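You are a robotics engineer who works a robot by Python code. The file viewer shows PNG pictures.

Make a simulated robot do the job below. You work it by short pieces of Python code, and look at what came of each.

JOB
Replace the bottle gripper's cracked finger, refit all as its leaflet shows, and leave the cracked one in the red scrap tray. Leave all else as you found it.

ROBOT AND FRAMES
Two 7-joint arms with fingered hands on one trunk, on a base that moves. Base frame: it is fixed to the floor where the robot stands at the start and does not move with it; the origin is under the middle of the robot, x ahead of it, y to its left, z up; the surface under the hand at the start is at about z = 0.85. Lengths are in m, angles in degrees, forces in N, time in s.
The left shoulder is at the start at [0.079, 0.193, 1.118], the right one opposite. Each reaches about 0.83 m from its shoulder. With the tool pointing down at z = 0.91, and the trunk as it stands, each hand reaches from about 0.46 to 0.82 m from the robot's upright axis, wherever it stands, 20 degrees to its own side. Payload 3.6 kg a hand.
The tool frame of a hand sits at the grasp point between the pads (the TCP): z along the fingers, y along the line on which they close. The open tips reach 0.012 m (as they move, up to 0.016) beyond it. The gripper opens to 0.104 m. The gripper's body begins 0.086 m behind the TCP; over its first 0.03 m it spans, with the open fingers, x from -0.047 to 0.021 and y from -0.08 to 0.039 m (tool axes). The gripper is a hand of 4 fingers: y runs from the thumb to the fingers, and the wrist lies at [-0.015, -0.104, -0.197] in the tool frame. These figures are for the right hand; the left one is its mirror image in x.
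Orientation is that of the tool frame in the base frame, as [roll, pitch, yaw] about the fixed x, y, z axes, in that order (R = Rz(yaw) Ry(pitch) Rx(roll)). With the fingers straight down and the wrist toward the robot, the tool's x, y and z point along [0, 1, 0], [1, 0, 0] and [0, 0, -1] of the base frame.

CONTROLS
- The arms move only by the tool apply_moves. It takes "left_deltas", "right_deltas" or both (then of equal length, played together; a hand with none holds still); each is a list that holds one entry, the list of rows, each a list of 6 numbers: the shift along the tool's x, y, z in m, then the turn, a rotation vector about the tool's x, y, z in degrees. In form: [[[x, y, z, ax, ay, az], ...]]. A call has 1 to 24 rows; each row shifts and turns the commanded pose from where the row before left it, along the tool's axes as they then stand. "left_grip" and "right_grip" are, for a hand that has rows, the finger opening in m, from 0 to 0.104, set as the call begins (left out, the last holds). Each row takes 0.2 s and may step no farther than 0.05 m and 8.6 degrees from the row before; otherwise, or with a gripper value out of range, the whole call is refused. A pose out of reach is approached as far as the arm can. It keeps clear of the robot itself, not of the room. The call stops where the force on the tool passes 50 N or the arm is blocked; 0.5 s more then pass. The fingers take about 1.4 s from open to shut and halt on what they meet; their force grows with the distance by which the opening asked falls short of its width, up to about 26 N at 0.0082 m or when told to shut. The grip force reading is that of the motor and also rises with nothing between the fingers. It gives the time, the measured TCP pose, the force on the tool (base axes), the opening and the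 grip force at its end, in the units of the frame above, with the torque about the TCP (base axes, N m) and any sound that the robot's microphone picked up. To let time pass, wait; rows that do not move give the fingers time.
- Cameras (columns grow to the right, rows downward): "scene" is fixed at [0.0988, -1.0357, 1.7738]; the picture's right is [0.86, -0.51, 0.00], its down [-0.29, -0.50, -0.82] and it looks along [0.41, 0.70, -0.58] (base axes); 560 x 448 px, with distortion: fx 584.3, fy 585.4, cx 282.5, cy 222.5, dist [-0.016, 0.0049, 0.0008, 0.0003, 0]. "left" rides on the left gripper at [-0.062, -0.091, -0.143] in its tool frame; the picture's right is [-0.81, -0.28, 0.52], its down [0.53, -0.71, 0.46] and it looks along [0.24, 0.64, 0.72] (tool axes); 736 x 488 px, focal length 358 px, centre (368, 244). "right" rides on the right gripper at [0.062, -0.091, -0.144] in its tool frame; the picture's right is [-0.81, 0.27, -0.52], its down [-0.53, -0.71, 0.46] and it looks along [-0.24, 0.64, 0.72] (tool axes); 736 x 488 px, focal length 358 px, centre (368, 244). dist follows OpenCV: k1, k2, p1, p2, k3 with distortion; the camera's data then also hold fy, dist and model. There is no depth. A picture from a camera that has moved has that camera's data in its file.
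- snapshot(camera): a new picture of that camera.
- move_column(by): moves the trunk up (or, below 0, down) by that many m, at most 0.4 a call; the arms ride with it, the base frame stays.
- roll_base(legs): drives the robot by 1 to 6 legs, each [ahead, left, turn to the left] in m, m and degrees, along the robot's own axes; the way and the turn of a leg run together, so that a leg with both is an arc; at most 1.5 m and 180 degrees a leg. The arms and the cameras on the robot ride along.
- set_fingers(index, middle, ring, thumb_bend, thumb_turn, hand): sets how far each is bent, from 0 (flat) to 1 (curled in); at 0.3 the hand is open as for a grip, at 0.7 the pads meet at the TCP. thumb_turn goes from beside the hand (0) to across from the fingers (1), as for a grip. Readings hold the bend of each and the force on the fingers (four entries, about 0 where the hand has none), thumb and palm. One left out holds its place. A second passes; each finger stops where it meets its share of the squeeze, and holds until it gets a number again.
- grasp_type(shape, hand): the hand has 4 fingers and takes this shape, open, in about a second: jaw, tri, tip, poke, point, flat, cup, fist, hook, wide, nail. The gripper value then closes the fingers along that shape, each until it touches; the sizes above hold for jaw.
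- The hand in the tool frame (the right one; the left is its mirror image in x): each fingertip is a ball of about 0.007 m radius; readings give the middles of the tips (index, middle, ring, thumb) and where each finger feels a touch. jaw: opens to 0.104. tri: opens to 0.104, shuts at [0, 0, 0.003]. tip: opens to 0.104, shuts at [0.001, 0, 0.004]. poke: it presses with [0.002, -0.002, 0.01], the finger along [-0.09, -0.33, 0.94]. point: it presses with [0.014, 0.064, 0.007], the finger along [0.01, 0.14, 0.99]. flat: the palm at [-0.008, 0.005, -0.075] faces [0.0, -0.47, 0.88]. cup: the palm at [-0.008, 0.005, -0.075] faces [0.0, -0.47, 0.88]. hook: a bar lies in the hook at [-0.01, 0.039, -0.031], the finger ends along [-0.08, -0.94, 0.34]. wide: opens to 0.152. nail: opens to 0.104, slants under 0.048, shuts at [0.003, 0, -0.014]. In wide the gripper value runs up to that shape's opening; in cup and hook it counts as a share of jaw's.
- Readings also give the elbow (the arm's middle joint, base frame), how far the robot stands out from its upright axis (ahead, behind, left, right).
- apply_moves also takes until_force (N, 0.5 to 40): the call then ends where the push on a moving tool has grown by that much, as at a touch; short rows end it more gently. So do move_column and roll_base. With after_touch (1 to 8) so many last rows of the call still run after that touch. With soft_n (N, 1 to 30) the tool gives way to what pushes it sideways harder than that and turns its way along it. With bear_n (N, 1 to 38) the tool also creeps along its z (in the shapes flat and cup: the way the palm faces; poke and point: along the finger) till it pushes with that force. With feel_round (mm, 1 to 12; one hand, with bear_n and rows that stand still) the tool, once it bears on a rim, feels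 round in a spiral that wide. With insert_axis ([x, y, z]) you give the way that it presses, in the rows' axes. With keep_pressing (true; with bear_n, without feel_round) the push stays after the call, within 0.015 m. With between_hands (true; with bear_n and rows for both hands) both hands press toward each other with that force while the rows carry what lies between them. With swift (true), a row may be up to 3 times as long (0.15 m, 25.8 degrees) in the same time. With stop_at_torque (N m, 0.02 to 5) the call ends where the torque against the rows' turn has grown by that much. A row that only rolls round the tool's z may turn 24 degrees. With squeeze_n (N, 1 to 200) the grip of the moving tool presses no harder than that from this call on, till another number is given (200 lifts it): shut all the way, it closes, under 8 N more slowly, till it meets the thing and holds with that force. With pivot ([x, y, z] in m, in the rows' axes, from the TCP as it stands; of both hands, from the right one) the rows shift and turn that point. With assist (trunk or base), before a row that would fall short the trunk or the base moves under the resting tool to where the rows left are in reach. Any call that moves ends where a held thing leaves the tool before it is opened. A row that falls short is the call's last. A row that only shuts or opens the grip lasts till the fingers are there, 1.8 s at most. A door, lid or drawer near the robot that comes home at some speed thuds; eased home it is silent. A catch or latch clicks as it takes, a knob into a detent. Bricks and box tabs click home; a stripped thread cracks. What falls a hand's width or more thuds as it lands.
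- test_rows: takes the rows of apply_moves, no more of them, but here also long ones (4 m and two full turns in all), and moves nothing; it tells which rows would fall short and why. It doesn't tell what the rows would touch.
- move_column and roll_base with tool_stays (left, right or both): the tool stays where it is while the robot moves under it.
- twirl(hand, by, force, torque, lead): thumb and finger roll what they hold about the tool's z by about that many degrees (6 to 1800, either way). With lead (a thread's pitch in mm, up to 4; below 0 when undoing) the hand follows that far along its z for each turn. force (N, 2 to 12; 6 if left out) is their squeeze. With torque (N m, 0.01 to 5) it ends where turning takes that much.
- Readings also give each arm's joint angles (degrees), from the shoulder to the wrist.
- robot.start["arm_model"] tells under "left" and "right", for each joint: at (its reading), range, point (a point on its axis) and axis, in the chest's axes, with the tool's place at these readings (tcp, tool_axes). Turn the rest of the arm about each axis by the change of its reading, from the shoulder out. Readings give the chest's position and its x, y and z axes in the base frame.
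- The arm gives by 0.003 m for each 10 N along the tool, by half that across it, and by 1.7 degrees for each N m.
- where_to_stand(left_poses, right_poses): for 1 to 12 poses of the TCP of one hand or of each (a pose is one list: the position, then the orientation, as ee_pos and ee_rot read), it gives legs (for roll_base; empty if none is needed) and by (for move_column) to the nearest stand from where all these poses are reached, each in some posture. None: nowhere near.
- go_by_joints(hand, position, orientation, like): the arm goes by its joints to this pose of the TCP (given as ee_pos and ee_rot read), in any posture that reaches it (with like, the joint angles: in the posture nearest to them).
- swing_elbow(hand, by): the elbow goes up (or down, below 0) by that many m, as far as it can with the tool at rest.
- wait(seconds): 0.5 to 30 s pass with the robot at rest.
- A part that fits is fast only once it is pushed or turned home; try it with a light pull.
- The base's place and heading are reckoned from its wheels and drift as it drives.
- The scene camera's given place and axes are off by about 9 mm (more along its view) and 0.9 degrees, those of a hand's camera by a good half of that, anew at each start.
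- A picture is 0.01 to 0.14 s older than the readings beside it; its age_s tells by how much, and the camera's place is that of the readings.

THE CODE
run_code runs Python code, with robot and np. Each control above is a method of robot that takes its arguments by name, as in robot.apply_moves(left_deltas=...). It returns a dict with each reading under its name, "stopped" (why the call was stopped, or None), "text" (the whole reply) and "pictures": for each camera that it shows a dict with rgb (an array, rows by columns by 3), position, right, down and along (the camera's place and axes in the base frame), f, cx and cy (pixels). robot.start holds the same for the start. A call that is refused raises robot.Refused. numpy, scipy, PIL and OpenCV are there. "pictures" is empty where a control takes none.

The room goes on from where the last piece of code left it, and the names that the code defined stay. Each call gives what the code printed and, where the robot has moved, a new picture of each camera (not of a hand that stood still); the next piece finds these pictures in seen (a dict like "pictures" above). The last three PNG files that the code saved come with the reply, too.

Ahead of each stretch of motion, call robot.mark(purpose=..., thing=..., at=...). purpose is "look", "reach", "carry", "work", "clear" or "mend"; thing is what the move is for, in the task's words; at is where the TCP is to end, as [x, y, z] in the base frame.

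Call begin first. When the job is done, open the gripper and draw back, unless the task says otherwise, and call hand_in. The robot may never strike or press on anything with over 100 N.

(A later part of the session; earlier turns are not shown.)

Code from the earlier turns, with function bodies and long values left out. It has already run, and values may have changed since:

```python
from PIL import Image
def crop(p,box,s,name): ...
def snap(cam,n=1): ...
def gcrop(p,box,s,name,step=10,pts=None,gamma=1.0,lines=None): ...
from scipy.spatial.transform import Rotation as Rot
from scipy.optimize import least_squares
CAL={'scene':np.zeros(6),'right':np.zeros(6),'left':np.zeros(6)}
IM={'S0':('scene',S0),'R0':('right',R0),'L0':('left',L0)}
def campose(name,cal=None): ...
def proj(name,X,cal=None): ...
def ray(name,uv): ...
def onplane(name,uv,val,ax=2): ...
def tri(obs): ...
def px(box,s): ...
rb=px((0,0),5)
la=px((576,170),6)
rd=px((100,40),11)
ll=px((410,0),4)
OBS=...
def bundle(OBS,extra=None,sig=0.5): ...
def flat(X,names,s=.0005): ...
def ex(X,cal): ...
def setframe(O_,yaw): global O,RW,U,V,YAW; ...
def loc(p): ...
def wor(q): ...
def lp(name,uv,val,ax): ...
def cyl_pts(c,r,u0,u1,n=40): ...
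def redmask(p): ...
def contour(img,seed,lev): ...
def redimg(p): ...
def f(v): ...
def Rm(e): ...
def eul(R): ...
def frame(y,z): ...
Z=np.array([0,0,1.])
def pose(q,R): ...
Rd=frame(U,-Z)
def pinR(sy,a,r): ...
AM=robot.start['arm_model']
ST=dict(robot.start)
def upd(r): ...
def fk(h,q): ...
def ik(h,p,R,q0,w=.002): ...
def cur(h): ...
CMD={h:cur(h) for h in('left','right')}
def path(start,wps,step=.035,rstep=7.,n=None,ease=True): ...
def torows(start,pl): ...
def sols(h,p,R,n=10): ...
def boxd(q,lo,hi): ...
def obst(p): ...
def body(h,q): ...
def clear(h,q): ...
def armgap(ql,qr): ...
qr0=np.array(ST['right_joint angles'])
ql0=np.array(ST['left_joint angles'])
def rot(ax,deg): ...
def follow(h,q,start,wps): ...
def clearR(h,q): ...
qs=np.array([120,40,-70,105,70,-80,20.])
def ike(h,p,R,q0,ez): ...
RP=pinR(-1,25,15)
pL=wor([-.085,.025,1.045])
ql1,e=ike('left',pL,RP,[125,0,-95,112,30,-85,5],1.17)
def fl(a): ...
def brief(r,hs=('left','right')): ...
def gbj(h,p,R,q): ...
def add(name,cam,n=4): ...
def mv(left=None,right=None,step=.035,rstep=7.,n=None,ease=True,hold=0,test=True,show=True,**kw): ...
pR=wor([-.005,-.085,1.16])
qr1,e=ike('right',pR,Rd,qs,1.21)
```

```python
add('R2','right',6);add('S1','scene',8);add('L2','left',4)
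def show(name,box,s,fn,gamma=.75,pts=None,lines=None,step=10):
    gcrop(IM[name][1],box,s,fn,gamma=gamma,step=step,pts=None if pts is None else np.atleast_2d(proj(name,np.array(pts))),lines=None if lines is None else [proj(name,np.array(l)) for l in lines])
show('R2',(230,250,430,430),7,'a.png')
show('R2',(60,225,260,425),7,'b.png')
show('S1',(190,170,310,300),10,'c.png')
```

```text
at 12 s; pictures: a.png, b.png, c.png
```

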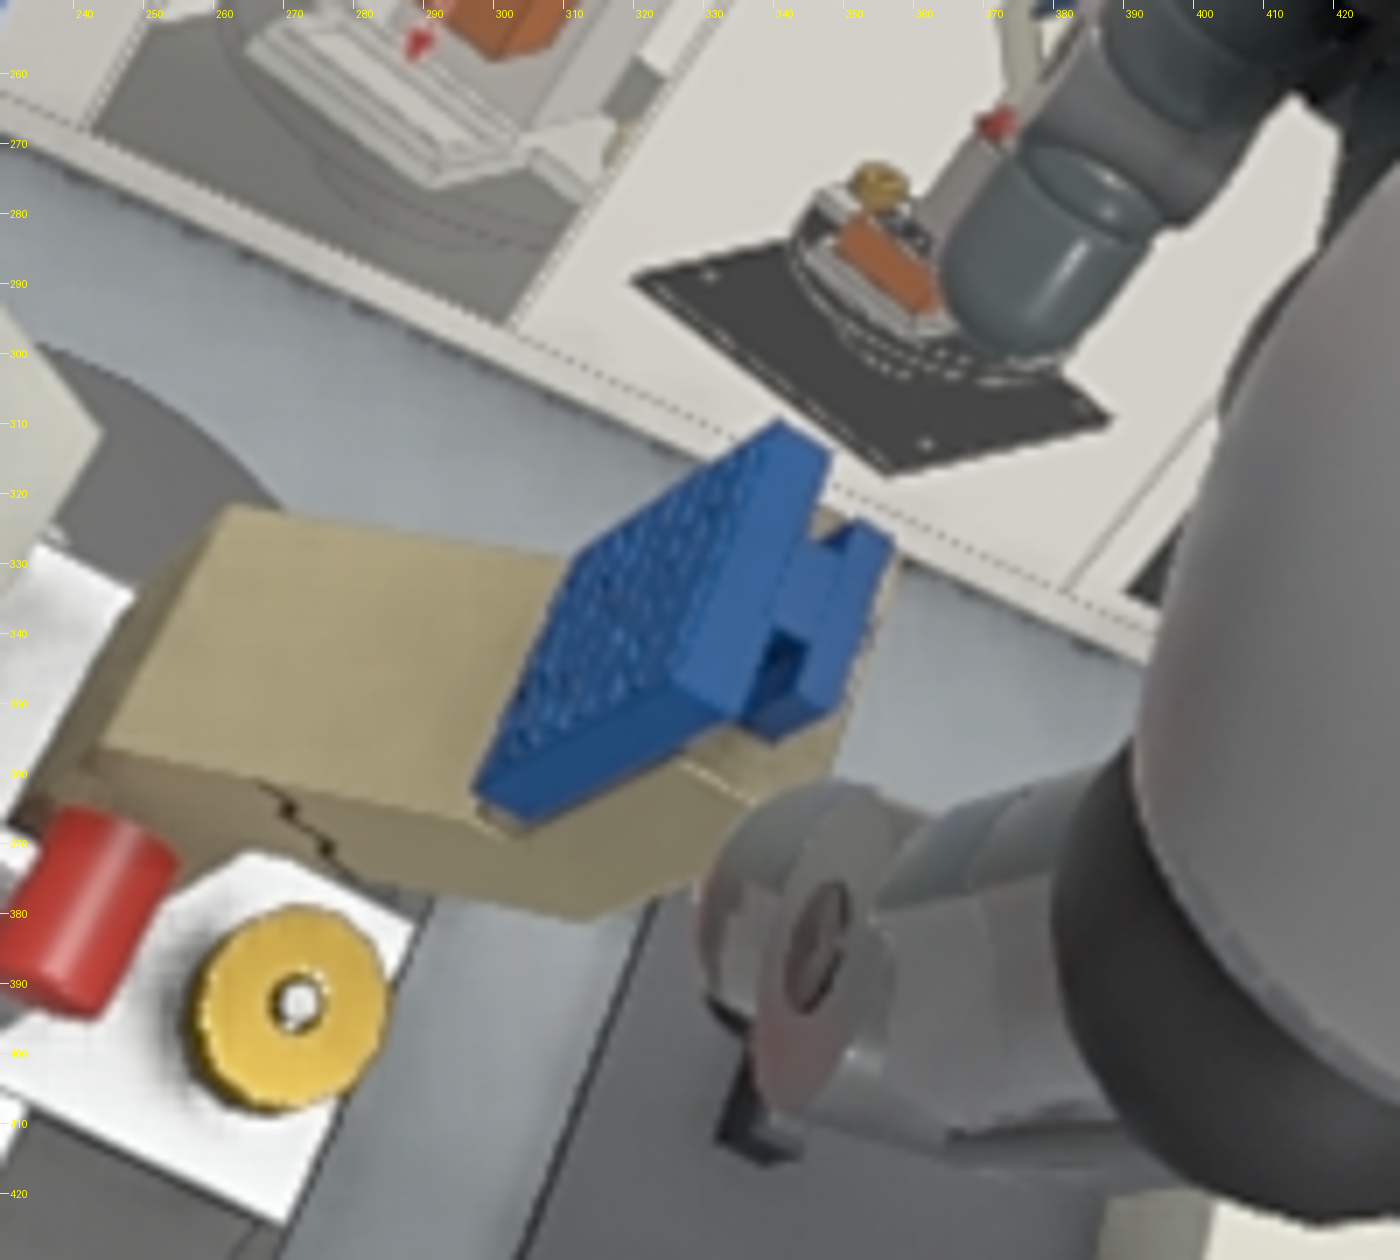

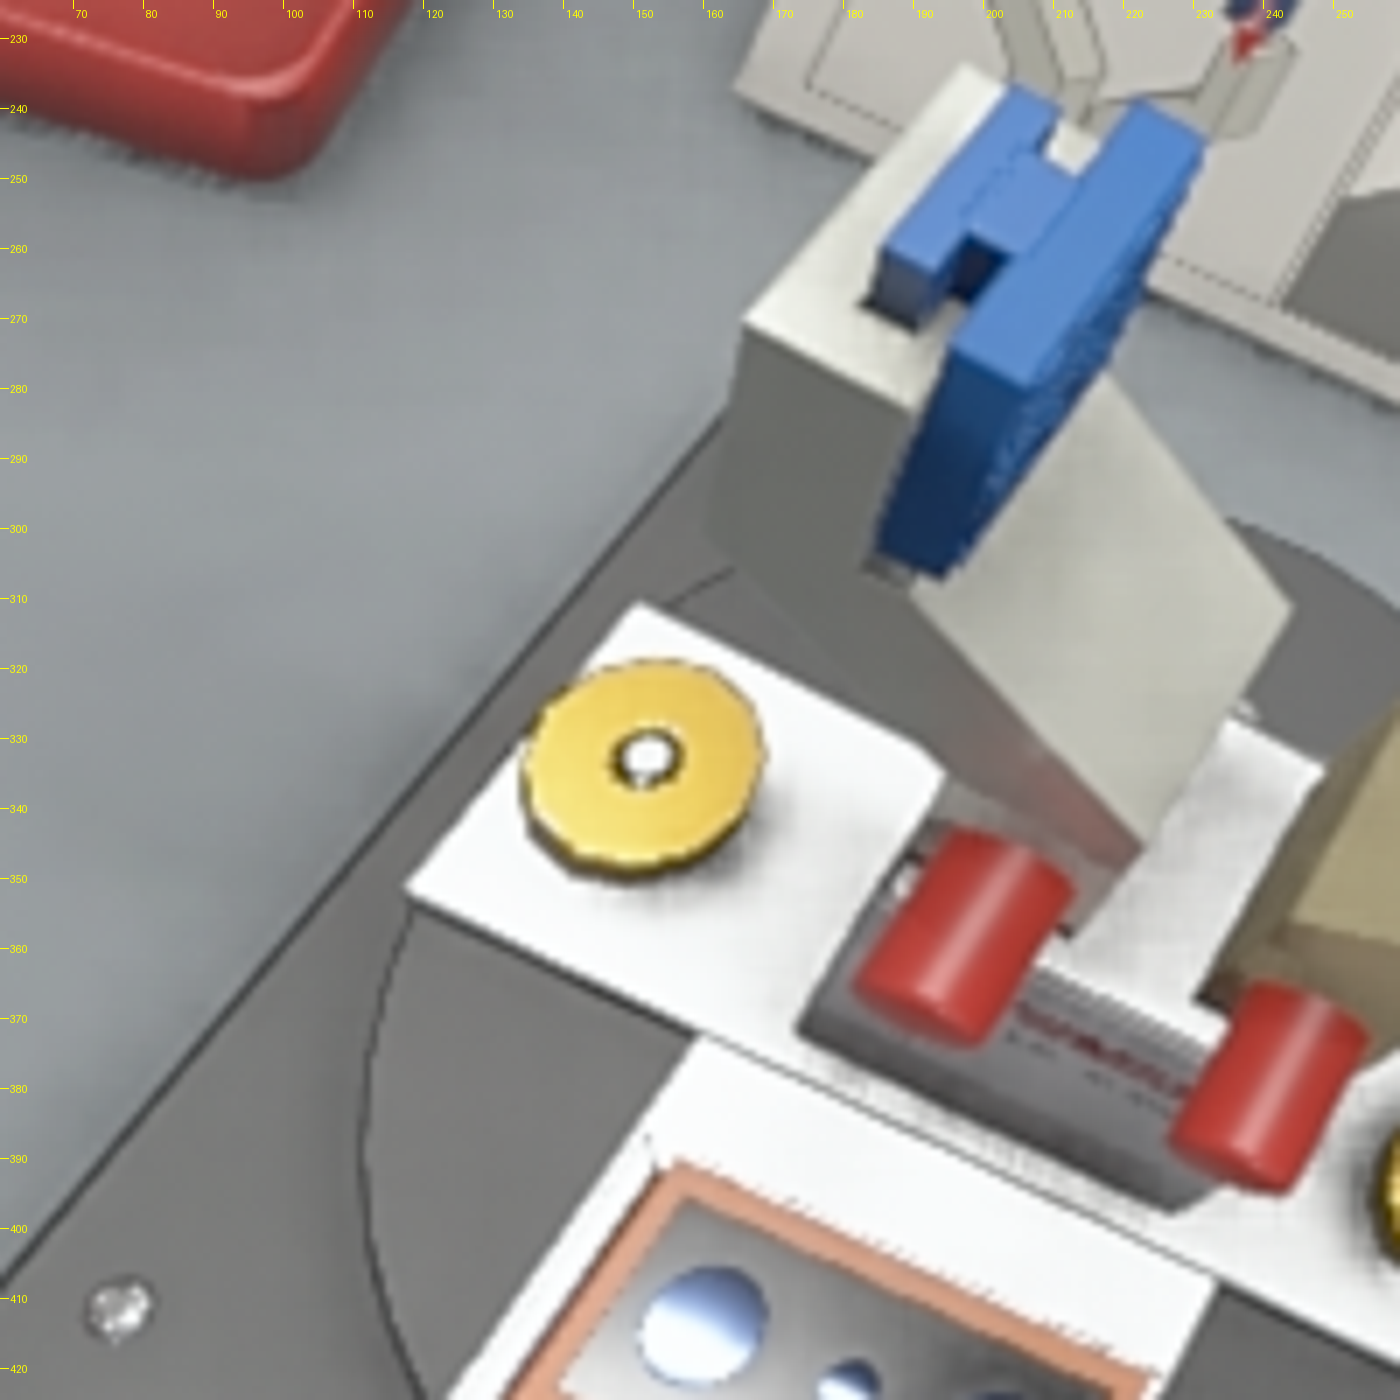

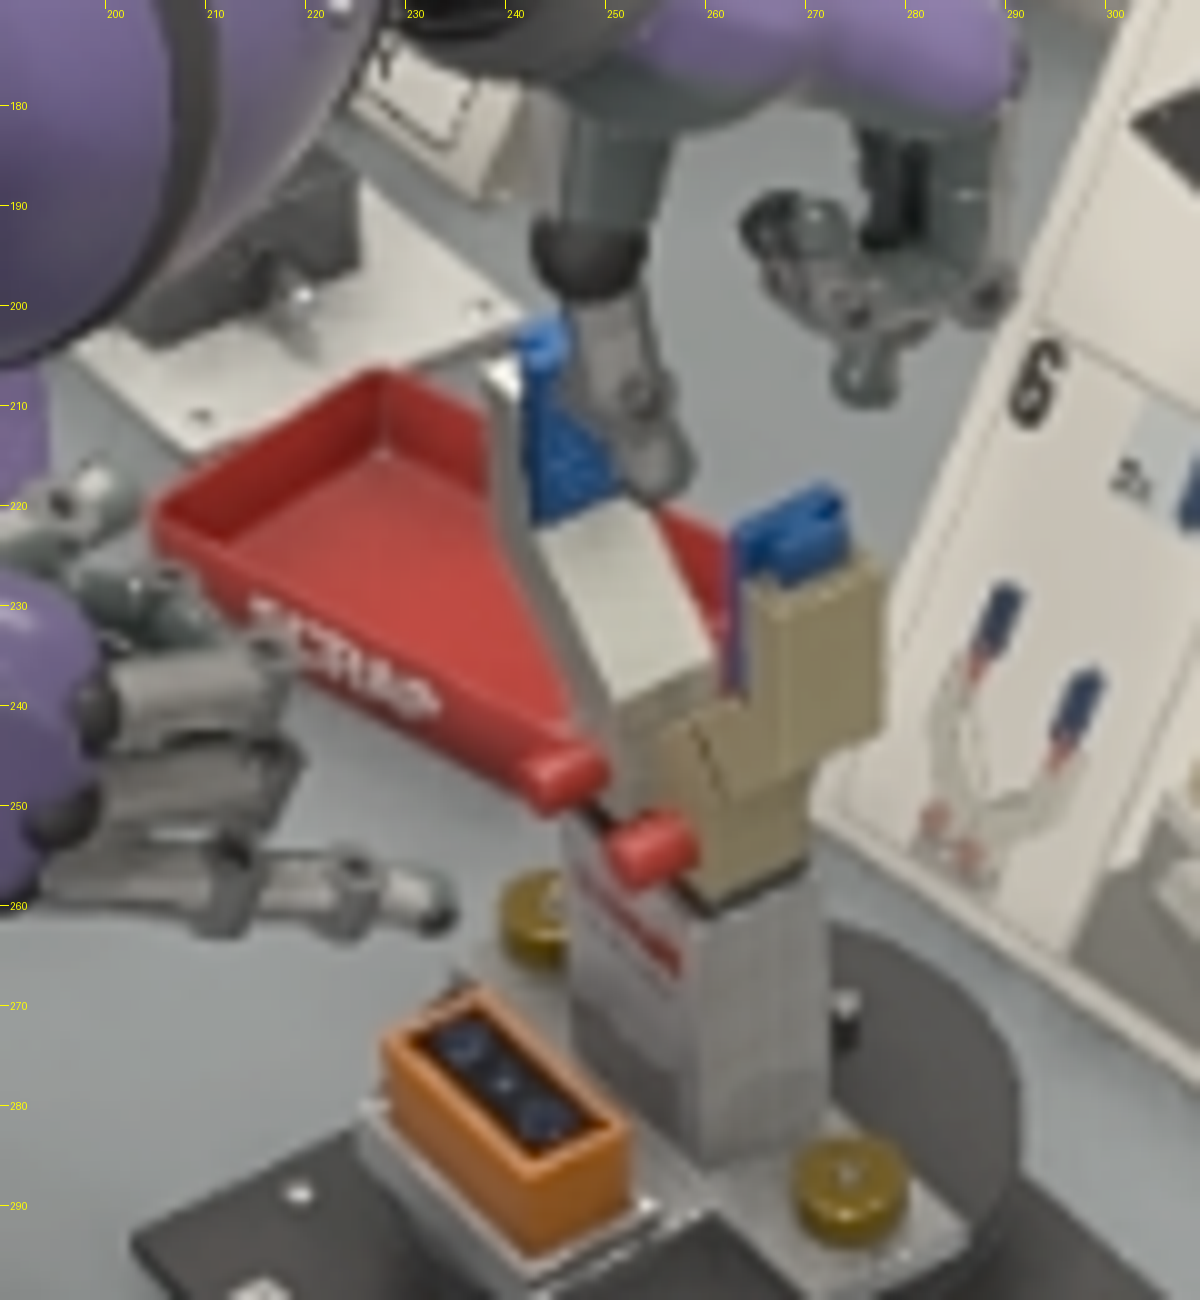

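```python
show('L2',(320,150,640,370),4.5,'a.png')
show('L2',(320,0,540,220),6,'b.png')
Image.fromarray(IM['R1'][1]['rgb']).resize((1472,976),Image.BICUBIC).save('c.png')
```

```text
at 12 s; pictures: a.png, b.png, c.png
```

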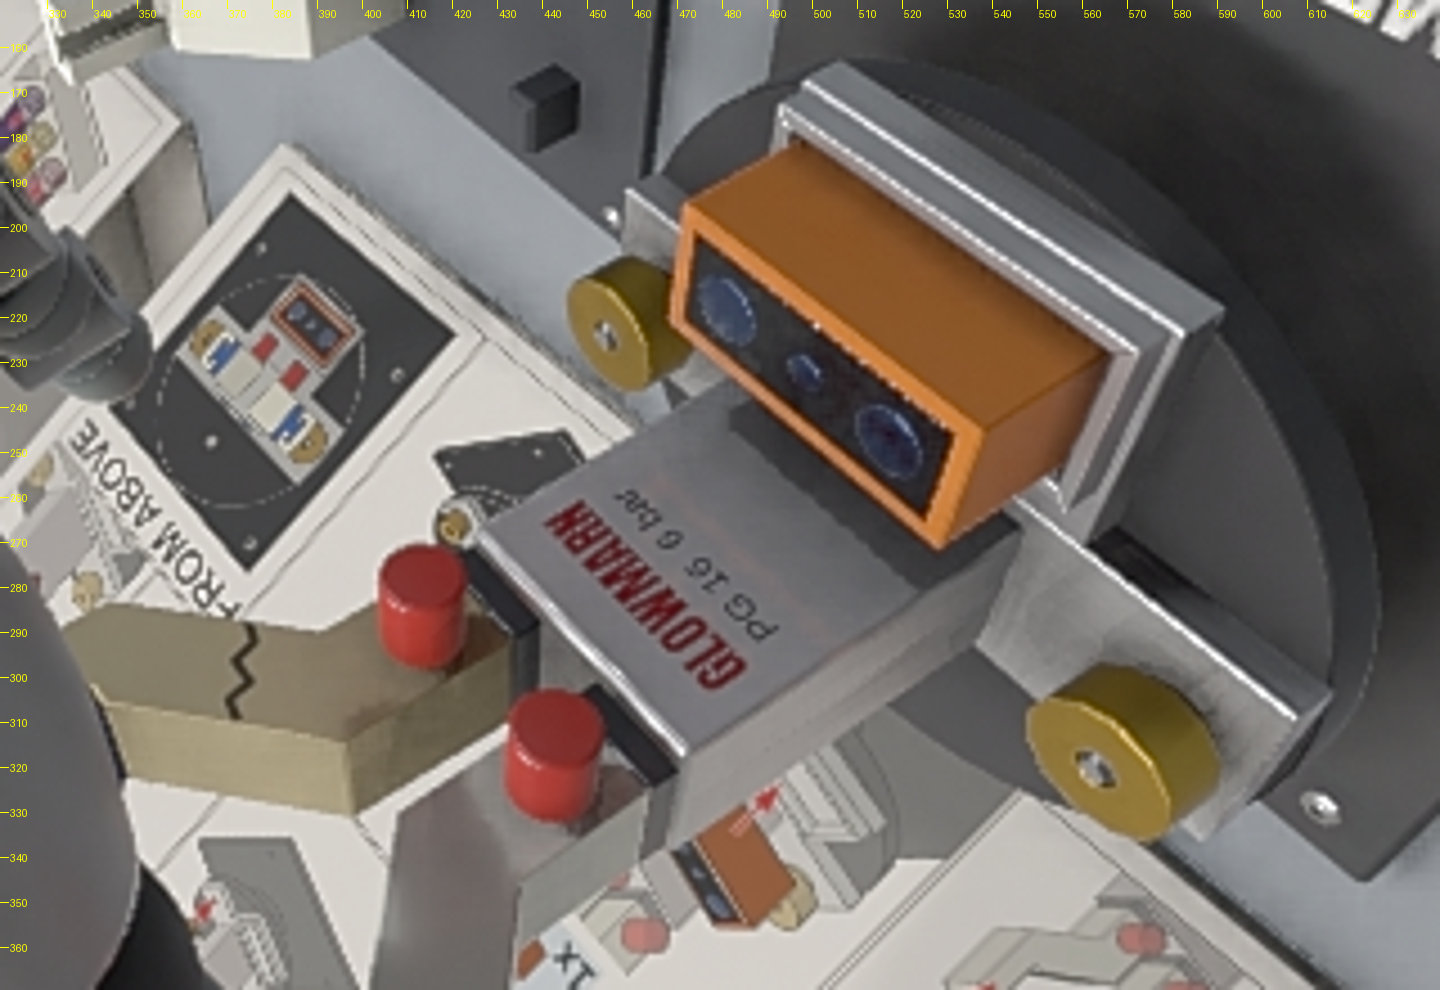

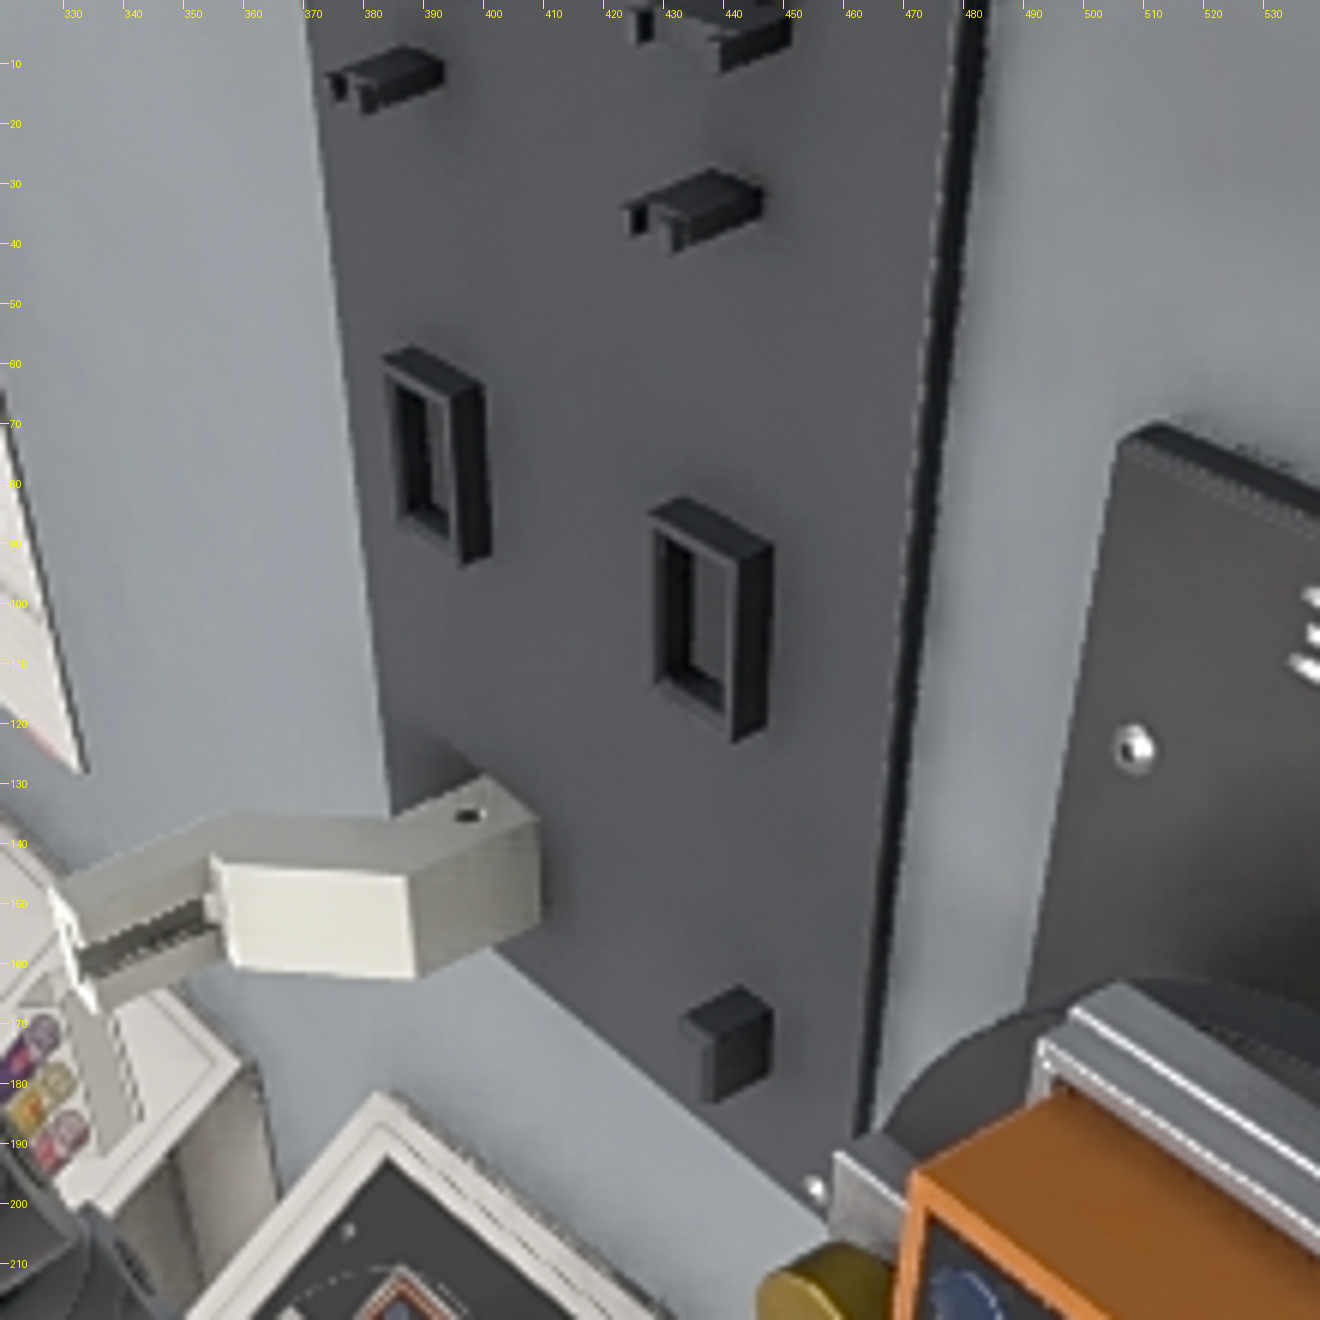

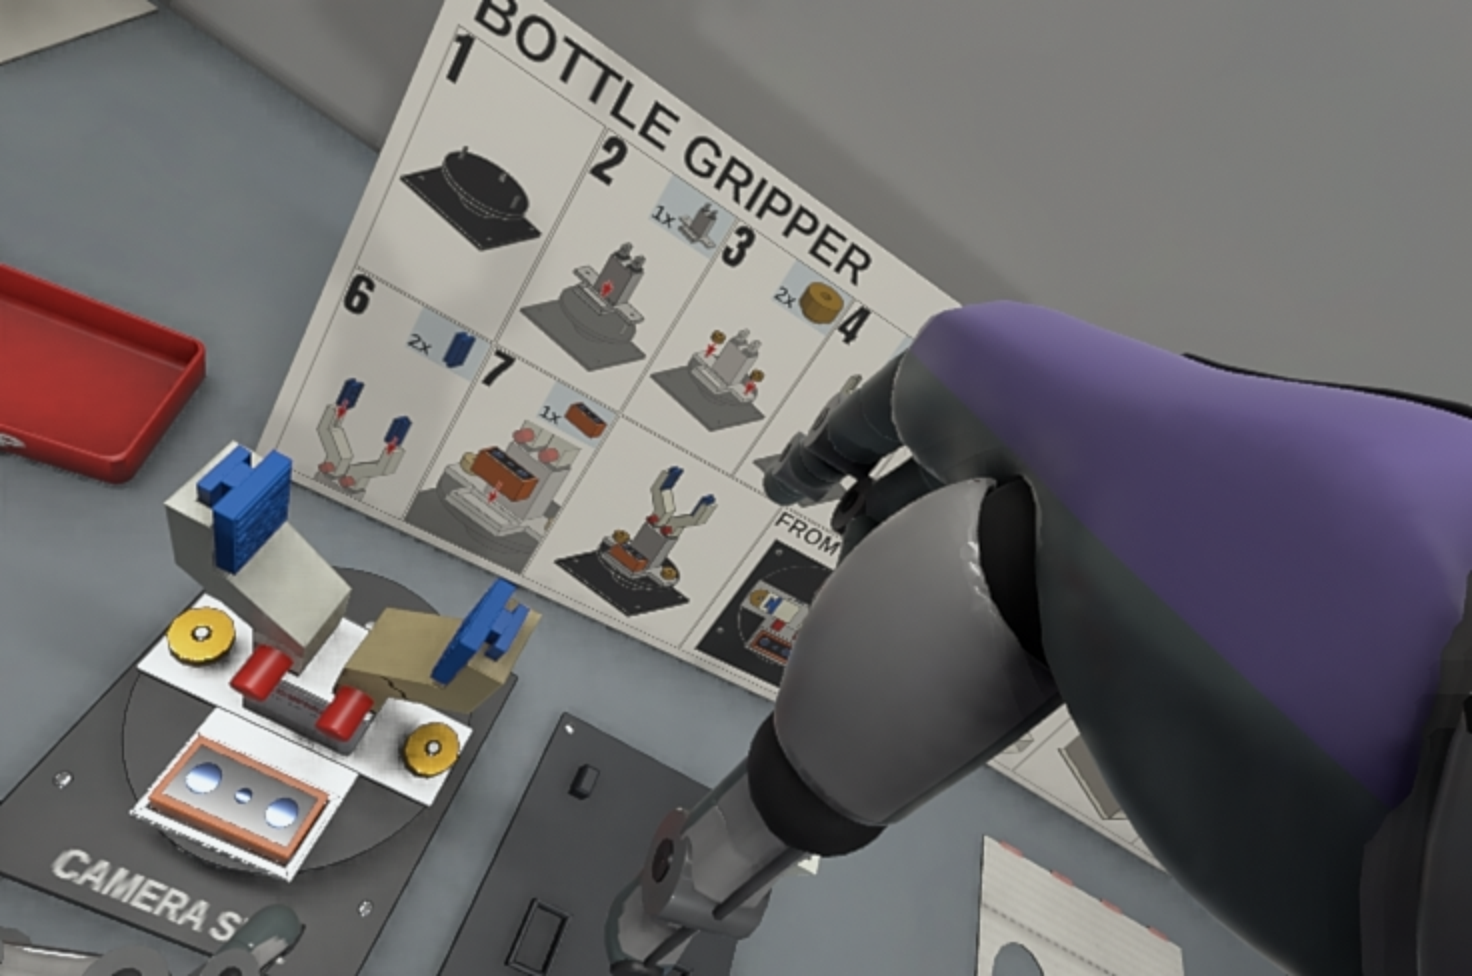

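```python
a2=px((230,250),7);b2=px((60,225),7);s1=px((190,170),10);l2=px((320,150),4.5);m2=px((320,0),6);r1=px((0,0),2)
NEW={
'nutR':{'R2':a2(299,1002),'L2':l2(603,337),'R1':r1(433,748)},
'nutL':{'R2':b2(648,757),'L2':l2(1093,769),'R1':r1(201,632)},
'flNL':{'R2':b2(403,887),'L2':l2(1297,720),'R1':r1(136,664)},
'flNR':{'R2':a2(285,1225),'L2':l2(627,189),'R1':r1(431,806)},
'flFR':{'R2':a2(417,924),'R1':r1(473,714)},
'flFL':{'R2':b2(639,600),'L0':la(343,749)},
'camNL':{'L2':l2(984,430)},'camNR':{'L2':l2(686,205)},'camFL':{'L2':l2(941,550),'R2':b2(673,1158)},'camFR':{'L2':l2(668,321),'R2':b2(1150,1374)},
'bNL':{'R2':b2(120,1309),'R1':r1(62,778)},
'bNR':{'L2':m2(1134,749),'R1':r1(365,908)},
'bFL':{'L2':l2(1321,805),'L0':la(167,693)},
'matFL':{'L2':m2(815,1188),'R1':r1(569,729)},
'leafBR':{'L2':m2(379,1091)},
'leafBL':{'R2':b2(733,88),'L0':ll(558,1113),'S1':s1(812,818)},
'LpadNI':{'R2':b2(1025,385)},
'LpadNO':{'R2':b2(950,344),'L0':la(820,287)},
'LpadFI':{'R2':b2(1209,140),'L0':la(674,142),'R1':r1(292,459)},
'LpadFO':{'R2':b2(1139,97),'L0':la(629,174)},
'LfTopNO':{'R2':b2(742,318),'L0':la(718,396),'R1':r1(164,502)},
'LfTopFO':{'R2':b2(964,62),'L0':la(526,272),'R1':r1(234,441)},
'LfKnee':{'R2':b2(1143,847),'L2':l2(519,885),'S1':s1(617,698)},
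'LfKneeF':{'R2':b2(1295,606),'R0':rb(460,436),'S1':s1(714,657)},
'padNI':{'R2':a2(668,680),'R0':rd(282,268)},
'padNO':{'R2':a2(733,713),'R0':rd(367,323)},
'padFI':{'R2':a2(779,418),'R0':rd(470,122),'R1':r1(499,579)},
'padFO':{'R2':a2(834,453),'R0':rd(546,170)},
'padTN':{'R2':a2(833,711),'R0':rd(503,353)},
'padTF':{'R2':a2(895,540),'R0':rd(624,261)},
'padBNI':{'R2':a2(471,792),'R0':rd(258,672)},
'padBNO':{'R2':a2(527,826),'R0':rd(326,716)},
'oKnee':{'R2':a2(102,744),'R0':rb(455,552),'L2':l2(346,743)},
'oKneeF':{'R2':a2(228,504),'L2':l2(355,816)},
'oElb':{'R2':a2(586,923),'R0':rd(482,931)},
'oKneeO':{'R0':rd(135,975),'L2':l2(323,632),'S1':s1(733,820)},
'oTopNO':{'R0':rd(532,543),'S1':s1(790,603)},
'nfKnee':{'L2':m2(408,876)},'nfBotNO':{'L2':m2(486,774)},'nfHole':{'L2':m2(469,816)},'nfTopNI':{'L2':m2(76,950)},'nfTopFI':{'L2':m2(96,1012)},
}
for k,v in NEW.items(): OBS.setdefault(k,{}).update(v)
def tipw(h,i): p,R=cur(h);return p+R@np.array(ST[h+'_fingertips'][i])
ANCH=[('R2',tipw('right',0),a2(1020,277),1.),('S1',tipw('right',0),s1(865,378),.7),('S1',tipw('right',3),s1(658,465),.7),('S1',tipw('left',0),s1(428,905),.7),('L2',tipw('left',0),l2(103,352),1.)]
print([ (proj(n,p)-uv).round(1) for n,p,uv,s_ in ANCH])
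def ex2(X,cal):
    r=ex(X,cal)+flat(X,['padNI','padNO','padFI','padFO','padTN','padTF'],.0003)+flat(X,['flFL','flNL'])+flat(X,['bFL','bNL'])
    for n,p,uv,s_ in ANCH: r+=list((proj(n,p,cal)-uv)/s_)
    return r
X=bundle(OBS,ex2)
def rep(names=None):
    for n in names or X: print(n,(loc(X[n])*1000).round(1),' '.join('%s:%s'%(i,np.round(proj(i,X[n])-u,1)) for i,u in OBS[n].items()))
    for c in CAL: print(c,np.degrees(CAL[c][:3]),CAL[c][3:])
rep();print([ (proj(n,p)-uv).round(1) for n,p,uv,s_ in ANCH])
```

```text
[array([-9.4, -8.5]), array([ 0.4, -0.7]), array([ 0.6, -1.1]), array([ 0. , -2.2]), array([-3.7, -3.1])]
matFL [  65.1 -124.8  857.4] S0:[0.1 0. ] R0:[ 0.2 -0. ] L2:[ 0.2 -0.3] R1:[-0.1 -0.2]
matNL [-148.1 -124.3  857.1] S0:[-0.1 -0.2] R0:[0.1 0. ]
matNR [-148.5 -268.2  857. ] S0:[-0.2 -0.4] R0:[0.2 0.1]
matcNL [-154.6 -116.7  855.1] S0:[-0.1 -0.1] R0:[0. 0.]
matcNR [-154.9 -275.6  855.1] S0:[-0.1 -0. ] R0:[ 0.1 -0. ]
matcFL [  73.9 -116.9  855.2] S0:[0.2 0.2] R0:[-0.1 -0.1]
bFR [ 65.3 -68.6 859.6] S0:[-0.   0.1] R0:[-0.  -0.1]
bNR [-58.1 -68.6 859.5] S0:[-0.  -0.2] R0:[ 0.4 -0.2] L2:[-0.1 -0.3] R1:[-0.6 -0.2]
bNL [-57.7  75.7 859.7] S0:[0.  0.2] L0:[ 0.1 -0. ] R2:[ 0.  -0.1] R1:[-0.1  0. ]
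bcNL [-94.5  87.9 857.9] S0:[0.  0.1] L0:[-0.  0.]
bcNR [-94.9 -80.3 857.8] S0:[-0.3 -0. ] R0:[ 0.1 -0. ]
bcFR [ 77.5 -81.  857.9] S0:[ 0.1 -0.2] R0:[-0.   0.1]
nutR [  4.2 -53.  924.8] S0:[0.3 0.2] R0:[0.  0.2] R2:[0.3 0.5] L2:[0.  0.2] R1:[-0.5 -0.5]
nutL [  4.7  59.2 924.7] L0:[ 0.2 -0. ] R0:[ 0.  -0.1] R2:[ 0.3 -0. ] L2:[0.1 0.2] R1:[-0.1  0.1]
flNL [-14.8  73.3 909. ] L0:[ 0.1 -0.4] R0:[-0.3 -0. ] R2:[ 0.9 -0.3] L2:[0.3 0. ] R1:[-0.1  0.7]
flNR [-15.6 -66.7 908.9] S0:[0.1 0.2] R0:[ 0.2 -0.1] R2:[ 0.1 -0. ] L2:[-0.1 -0.3] R1:[-1.2 -0.3]
flFR [ 24.8 -66.8 908.6] S0:[-0.  -0.3] R0:[ 0.4 -0.5] R2:[ 0.2 -0.2] R1:[-0.6  7. ]
camNL [-58.6  31.3 936.9] S0:[0.1 0.8] R0:[-0.1  0.9] L2:[-0.1  0.5]
camNR [-57.8 -25.  936.6] S0:[ 0. -1.] R0:[-0.1  0.3] L2:[-0.2  0.1]
camFR [-32.8 -24.6 937.1] S0:[-0.1 -0.6] R0:[ 0.1 -0.3] L2:[0.6 0. ] R2:[0.4 0.4]
camFL [-32.6  31.6 937.3] S0:[0.6 0.4] R0:[0.1 0.1] L0:[0.3 0.5] L2:[ 0. -0.] R2:[-0.1 -0.7]
LpadNI [  -6.8   37.  1086.3] L0:[-0.1  0.1] R0:[ 0.1 -0.2] R2:[-0.   0.1]
LfKnee [  -7.9   10.6 1017.1] L0:[-0.3  0.6] R0:[-0.3  0. ] R2:[ 0.1 -0.9] L2:[-25.7 -15.5] S1:[0.  0.5]
nfTopNO [  25.4 -261.5  947.1] S0:[ 0.2 -0.3] R0:[-0.1  0.2]
nfTopFO [  51.7 -261.7  948.1] S0:[-0.  0.] R0:[ 0. -0.]
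nfTopFI [  51.2 -249.4  948.5] S0:[-0.1  0.1] R0:[0.1 0.3] L2:[-0.   0.4]
nfTopNI [  26.9 -248.8  947.9] S0:[ 0.2 -0.2] R0:[-0.1 -0.7] L2:[ 0.  -4.9]
nfBotNO [  25.7 -232.   857.6] S0:[-0.4  0.2] R0:[0.2 0. ] L2:[0.  0.2]
nfKnee [  26.5 -214.6  889.1] S0:[0.1 0.3] R0:[-0.2  0. ] L2:[-0.2  0.1]
nfHole [  25.7 -222.4  868.9] S0:[0.2 0.5] R0:[-0.5 -0.1] L2:[-0.2  0.1]
leafBR [ 158.7 -300.   855.6] S0:[-0.1 -0.3] R0:[0.3 0.2] L2:[0.2 0. ]
leafTR [ 305.  -285.9 1116.5] S0:[ 0.  -0.1] R0:[-0.  0.]
leafTL [ 266.8  132.2 1117.7] S0:[ 0.1 -0.3] L0:[0.1 0.1]
flFL [ 24.5  73.3 909.1] R2:[0.  0.2] L0:[-0.2 -0.1]
bFL [ 66.2  75.3 859.8] L2:[ 0.1 -0. ] L0:[ 0.1 -0.2]
leafBL [117.5 118.6 856.7] R2:[0.3 0.2] L0:[-0.2  0.2] S1:[-0.4 -0.3]
LpadNO [  -6.6   42.6 1085.8] R2:[-0.1  0.1] L0:[-0.1 -0.2]
LpadFI [  17.2   36.8 1086.6] R2:[ 0.2 -0.2] L0:[-0.  0.] R1:[-0.1  0.2]
LpadFO [  17.5   42.7 1086.1] R2:[-0.1  0.1] L0:[-0.  -0.1]
LfTopNO [  -7.8   55.7 1076. ] R2:[ 0.3 -0.1] L0:[-0.1  0. ] R1:[-0.3  0.2]
LfTopFO [  18.5   55.5 1075.7] R2:[0.3 0.2] L0:[-0.1 -0. ] R1:[-0.4 -0.1]
LfKneeF [  18.1    9.9 1017.2] R2:[-0.2  0.2] R0:[ 0.1 -0.3] S1:[0.6 0.1]
padNI [  -7.3  -31.6 1086.5] R2:[ 0.2 -0.1] R0:[-0.3  0.2]
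padNO [  -7.1  -37.5 1086.4] R2:[0.1 0.1] R0:[-0.1 -0.3]
padFI [  16.7  -32.2 1086.6] R2:[0.1 0.2] R0:[0.4 0.4] R1:[-0.7 -0.6]
padFO [  16.5  -37.5 1086.6] R2:[-0.1 -0. ] R0:[0.1 0.1]
padTN [  -3.1  -44.9 1086.5] R2:[-0.1  0. ] R0:[ 0.1 -0. ]
padTF [  12.5  -45.3 1086.4] R2:[0.  0.1] R0:[ 0.  -0.2]
padBNI [  -7.3  -30.9 1047.9] R2:[ 0.2 -0.1] R0:[-0.2  0.2]
padBNO [  -7.9  -36.6 1048.2] R2:[-0.1  0. ] R0:[ 0.1 -0.1]
oKnee [  -7.9   -4.5 1017.3] R2:[-0.  -0.3] R0:[-0.2  0.2] L2:[-0.2 -0.2]
oKneeF [  17.5   -4.2 1017.5] R2:[0.2 0.3] L2:[0.2 0.3]
oElb [  -8.   -49.3 1034.2] R2:[-0.  0.] R0:[ 0.1 -0. ]
oKneeO [  -8.3  -22.9 1008.9] R0:[ 0.2 -0.1] L2:[ 0.1 -0.1] S1:[-2.3 -0.5]
oTopNO [  -6.3  -49.4 1074.3] R0:[ 0.1 -0.2] S1:[-0.2  1.5]
scene [-0.6986 -0.236   0.1554] [-0.0048  0.0019  0.0166]
right [ 0.6476 -0.0801  0.3602] [ 0.002  -0.0038  0.0048]
left [-0.2687  0.1744  0.3644] [-0.0036 -0.0005  0.01  ]
[array([-3.6, -0.6]), array([0. , 0.5]), array([-0.1,  0.1]), array([-1. , -0.3]), array([ 0.8, -0.1])]
at 12 s; pictures: none, as the robot has not moved
```

```python
for n,i in (('LfKnee','L2'),('flFR','R1'),('nfTopNI','L2'),('oKneeO','S1')): del OBS[n][i]
del OBS['oTopNO']
r=robot.snapshot(camera='right');print(r['text'][:1500]);print({k:v for k,v in r['pictures']['right'].items() if k!='rgb'})
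print({k:v for k,v in IM['R2'][1].items() if k!='rgb'})
for nm,h in (('R2','right'),('L2','left')):
    p,R=cur(h);P_=IM[nm][1];print(R.T@(np.array(P_['position'])-p),(R.T@np.array([P_['right'],P_['down'],P_['along']]).T).T)
def ring(name,c,rad,n=24):
    o,M,_=campose(name);d=(c-o)/np.linalg.norm(c-o);e1=np.cross(d,Z);e1/=np.linalg.norm(e1);e2=np.cross(d,e1)
    return [c+rad*(np.cos(a)*e1+np.sin(a)*e2) for a in np.linspace(0,2*np.pi,n,endpoint=False)]
show('R2',(310,240,430,430),7,'a.png',pts=ring('R2',tipw('right',0),.007)+ring('R2',tipw('right',3),.007))
show('L2',(270,170,380,280),9,'b.png',pts=ring('L2',tipw('left',0),.007)+ring('L2',tipw('left',1),.007))
show('L2',(370,390,470,488),9,'c.png',pts=ring('L2',tipw('left',3),.007))
```

```text
taken
{'position': array([ 0.4425, -0.1537,  1.2604]), 'right': array([ 0.3778, -0.7699,  0.5142]), 'down': array([-0.6417, -0.618 , -0.454 ]), 'along': array([ 0.6675, -0.1585, -0.7276]), 'f': 358.5, 'cx': 368.0, 'cy': 244.0, 'age_s': 0.127}
{'position': array([ 0.4425, -0.1537,  1.2604]), 'right': array([ 0.3778, -0.7699,  0.5142]), 'down': array([-0.6417, -0.618 , -0.454 ]), 'along': array([ 0.6675, -0.1585, -0.7276]), 'f': 358.5, 'cx': 368.0, 'cy': 244.0, 'age_s': 0.127}
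[ 0.0612 -0.0919 -0.1453] [[-0.8103  0.2765 -0.5166]
 [-0.5335 -0.7125  0.4556]
 [-0.2422  0.6449  0.7249]]
[-0.0619 -0.0911 -0.1409] [[-0.8088 -0.2758  0.5193]
 [ 0.5348 -0.7123  0.4546]
 [ 0.2445  0.6455  0.7237]]
at 12 s; pictures: a.png, b.png, c.png
```

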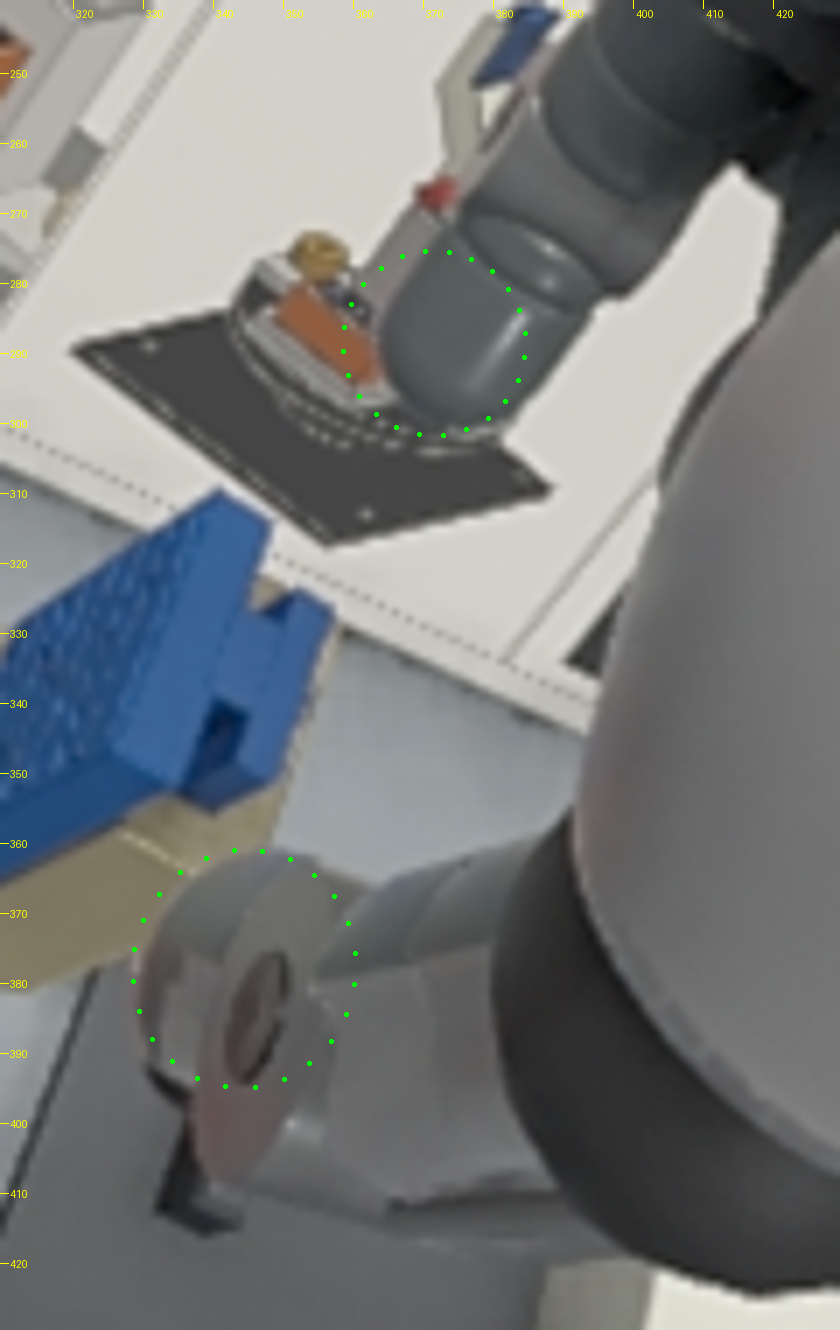

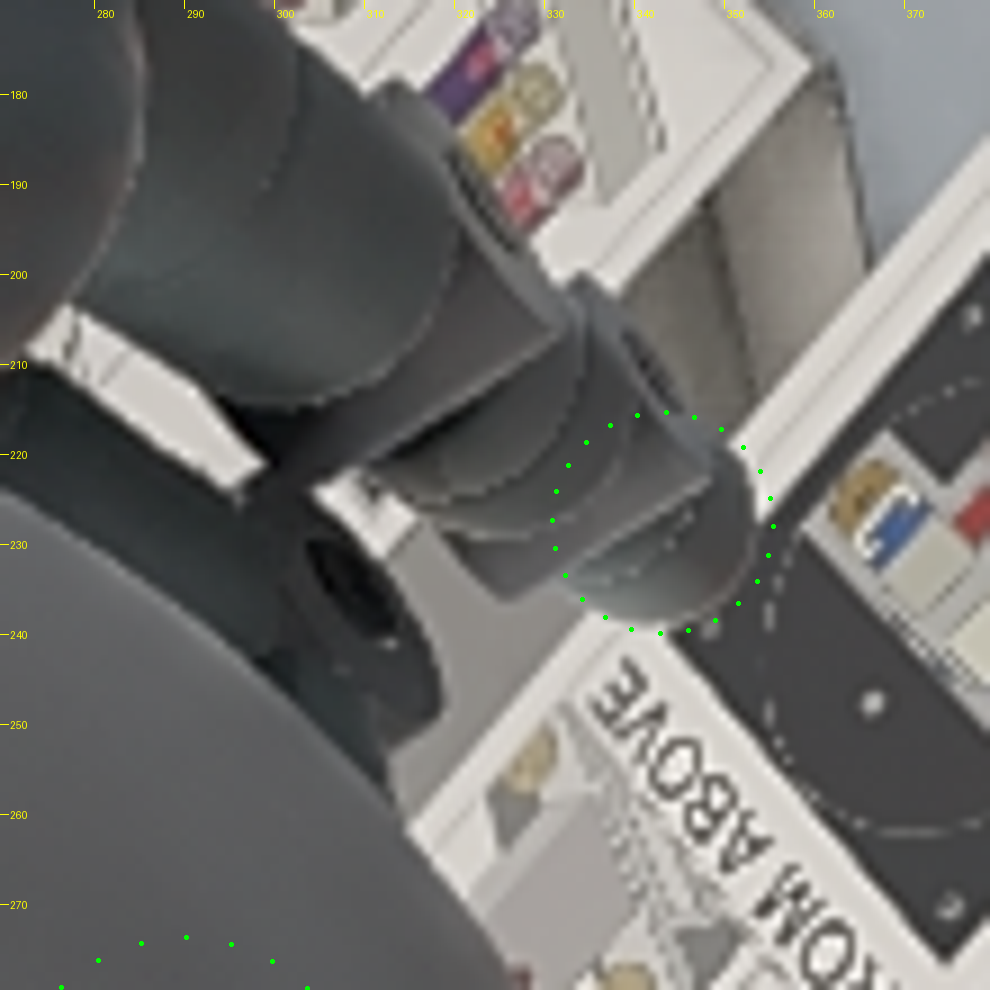

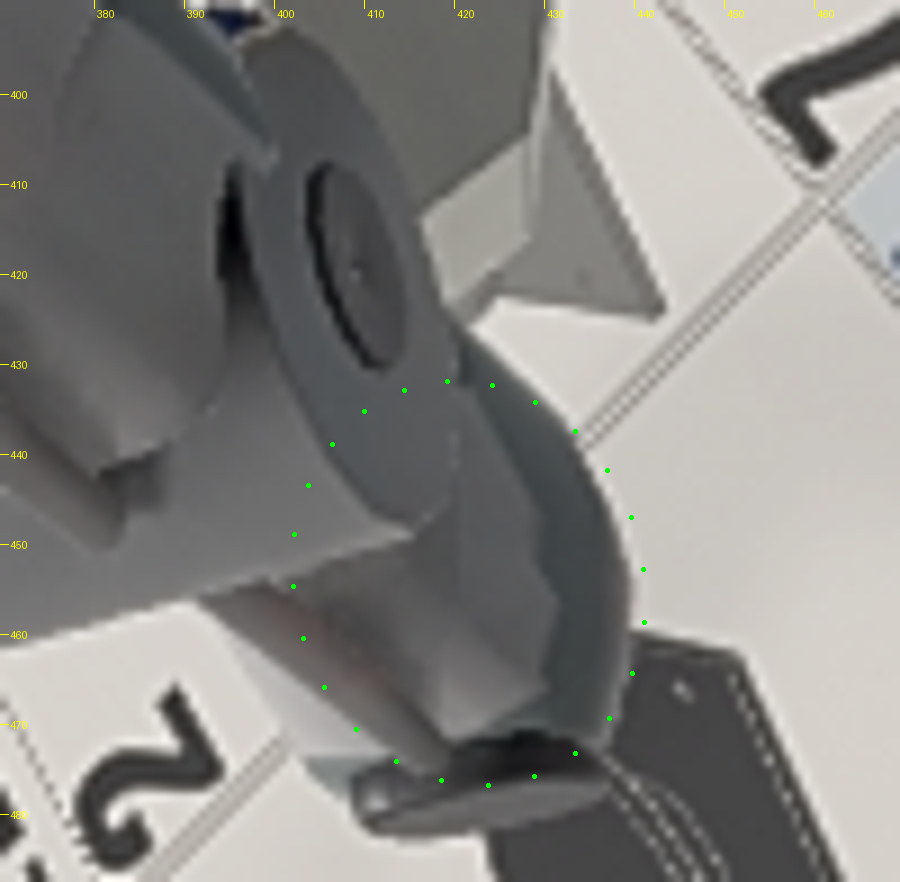

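```python
brief({'time':0,'stopped':None,'text':''})
r=upd(robot.wait(seconds=.5));brief(r);print(ST['chest position'],ST['robot x, y, heading'])
for h in ('right','left'):
    p,R=cur(h);P_=robot.snapshot(camera=h)['pictures'][h];print(h,P_['position'],R.T@(np.array(P_['position'])-p))
print(IM['L1'][1]['position'],IM['L2'][1]['position'])
```

```text
t 0 stopped None
left loc [ -85.6   25.1 1045.6] err [-0.6  0.1  0.6] [-0.04 -0.1   0.05] F [-0.4 -0.8 -0.3] M [ 0.01 -0.01 -0.03] w 0.104 gf 0.1 [0.0, 0.0, 0.0, 0.0, 0.0, 0.0]
   tips [[-0.4, 58.4, 2.0], [8.2, -3.7, -46.6], [24.6, -7.4, -54.9], [0.0, -60.0, 2.5]] q [130.5, 0.6, -86.9, 120.4, 38.2, -91.3, 5.2] elb [0.3849, 0.1661, 1.1697]
right loc [  -0.4  -37.1 1114.7] err [-0.4 -0.1 -0.3] [0.1 0.2 0.2] F [-0.3  0.1  0.1] M [ 0.01 -0.01  0.01] w 0.0374 gf 0.0 [0.0, 0.0, 0.0, 0.0, 0.0, 0.1]
   tips [[0.8, 23.3, 3.9], [-9.5, -3.8, -47.8], [-24.7, -6.9, -56.4], [0.3, -27.1, 1.9]] q [6.2, 136.3, 39.5, 105.1, 107.8, -53.6, 40.4] elb [0.2016, -0.3971, 1.3251]
  > 
t 12.4 stopped None
left loc [ -85.6   25.  1045.6] err [-0.6  0.   0.6] [-0.04 -0.1  -0.05] F [ 0.7 -0.2  0.2] M [-0.02  0.02 -0.04] w 0.104 gf 0.0 [0.0, 0.1, 0.1, 0.0, 0.0, 0.0]
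   tips [[-0.4, 58.4, 2.0], [8.2, -3.7, -46.6], [24.6, -7.4, -54.9], [0.0, -60.0, 2.5]] q [130.5, 0.6, -86.9, 120.4, 38.2, -91.3, 5.2] elb [0.3849, 0.1661, 1.1697]
right loc [  -0.4  -37.5 1115. ] err [-0.4 -0.5  0. ] [0.2 0.2 0.2] F [ 0.3 -0.3  0.5] M [0.02 0.02 0.02] w 0.0375 gf 0.0 [0.0, 0.0, 0.1, 0.0, 0.1, 0.0]
   tips [[0.0, 25.2, 4.6], [-9.1, -4.1, -46.8], [-25.3, -6.4, -54.7], [-0.2, -25.1, 3.2]] q [6.2, 136.2, 39.5, 105.1, 107.9, -53.6, 40.3] elb [0.2016, -0.3971, 1.3251]
[0.0615, -0.0003, 1.1293] [-0.0019, -0.0002, 0.0]
right [ 0.4424 -0.1542  1.2607] [ 0.0614 -0.092  -0.1452]
left [ 0.2851 -0.0838  1.0722] [-0.0619 -0.0909 -0.1411]
[ 0.2851 -0.084   1.072 ] [ 0.2852 -0.0837  1.0722]
at 12 s; pictures: scene
```

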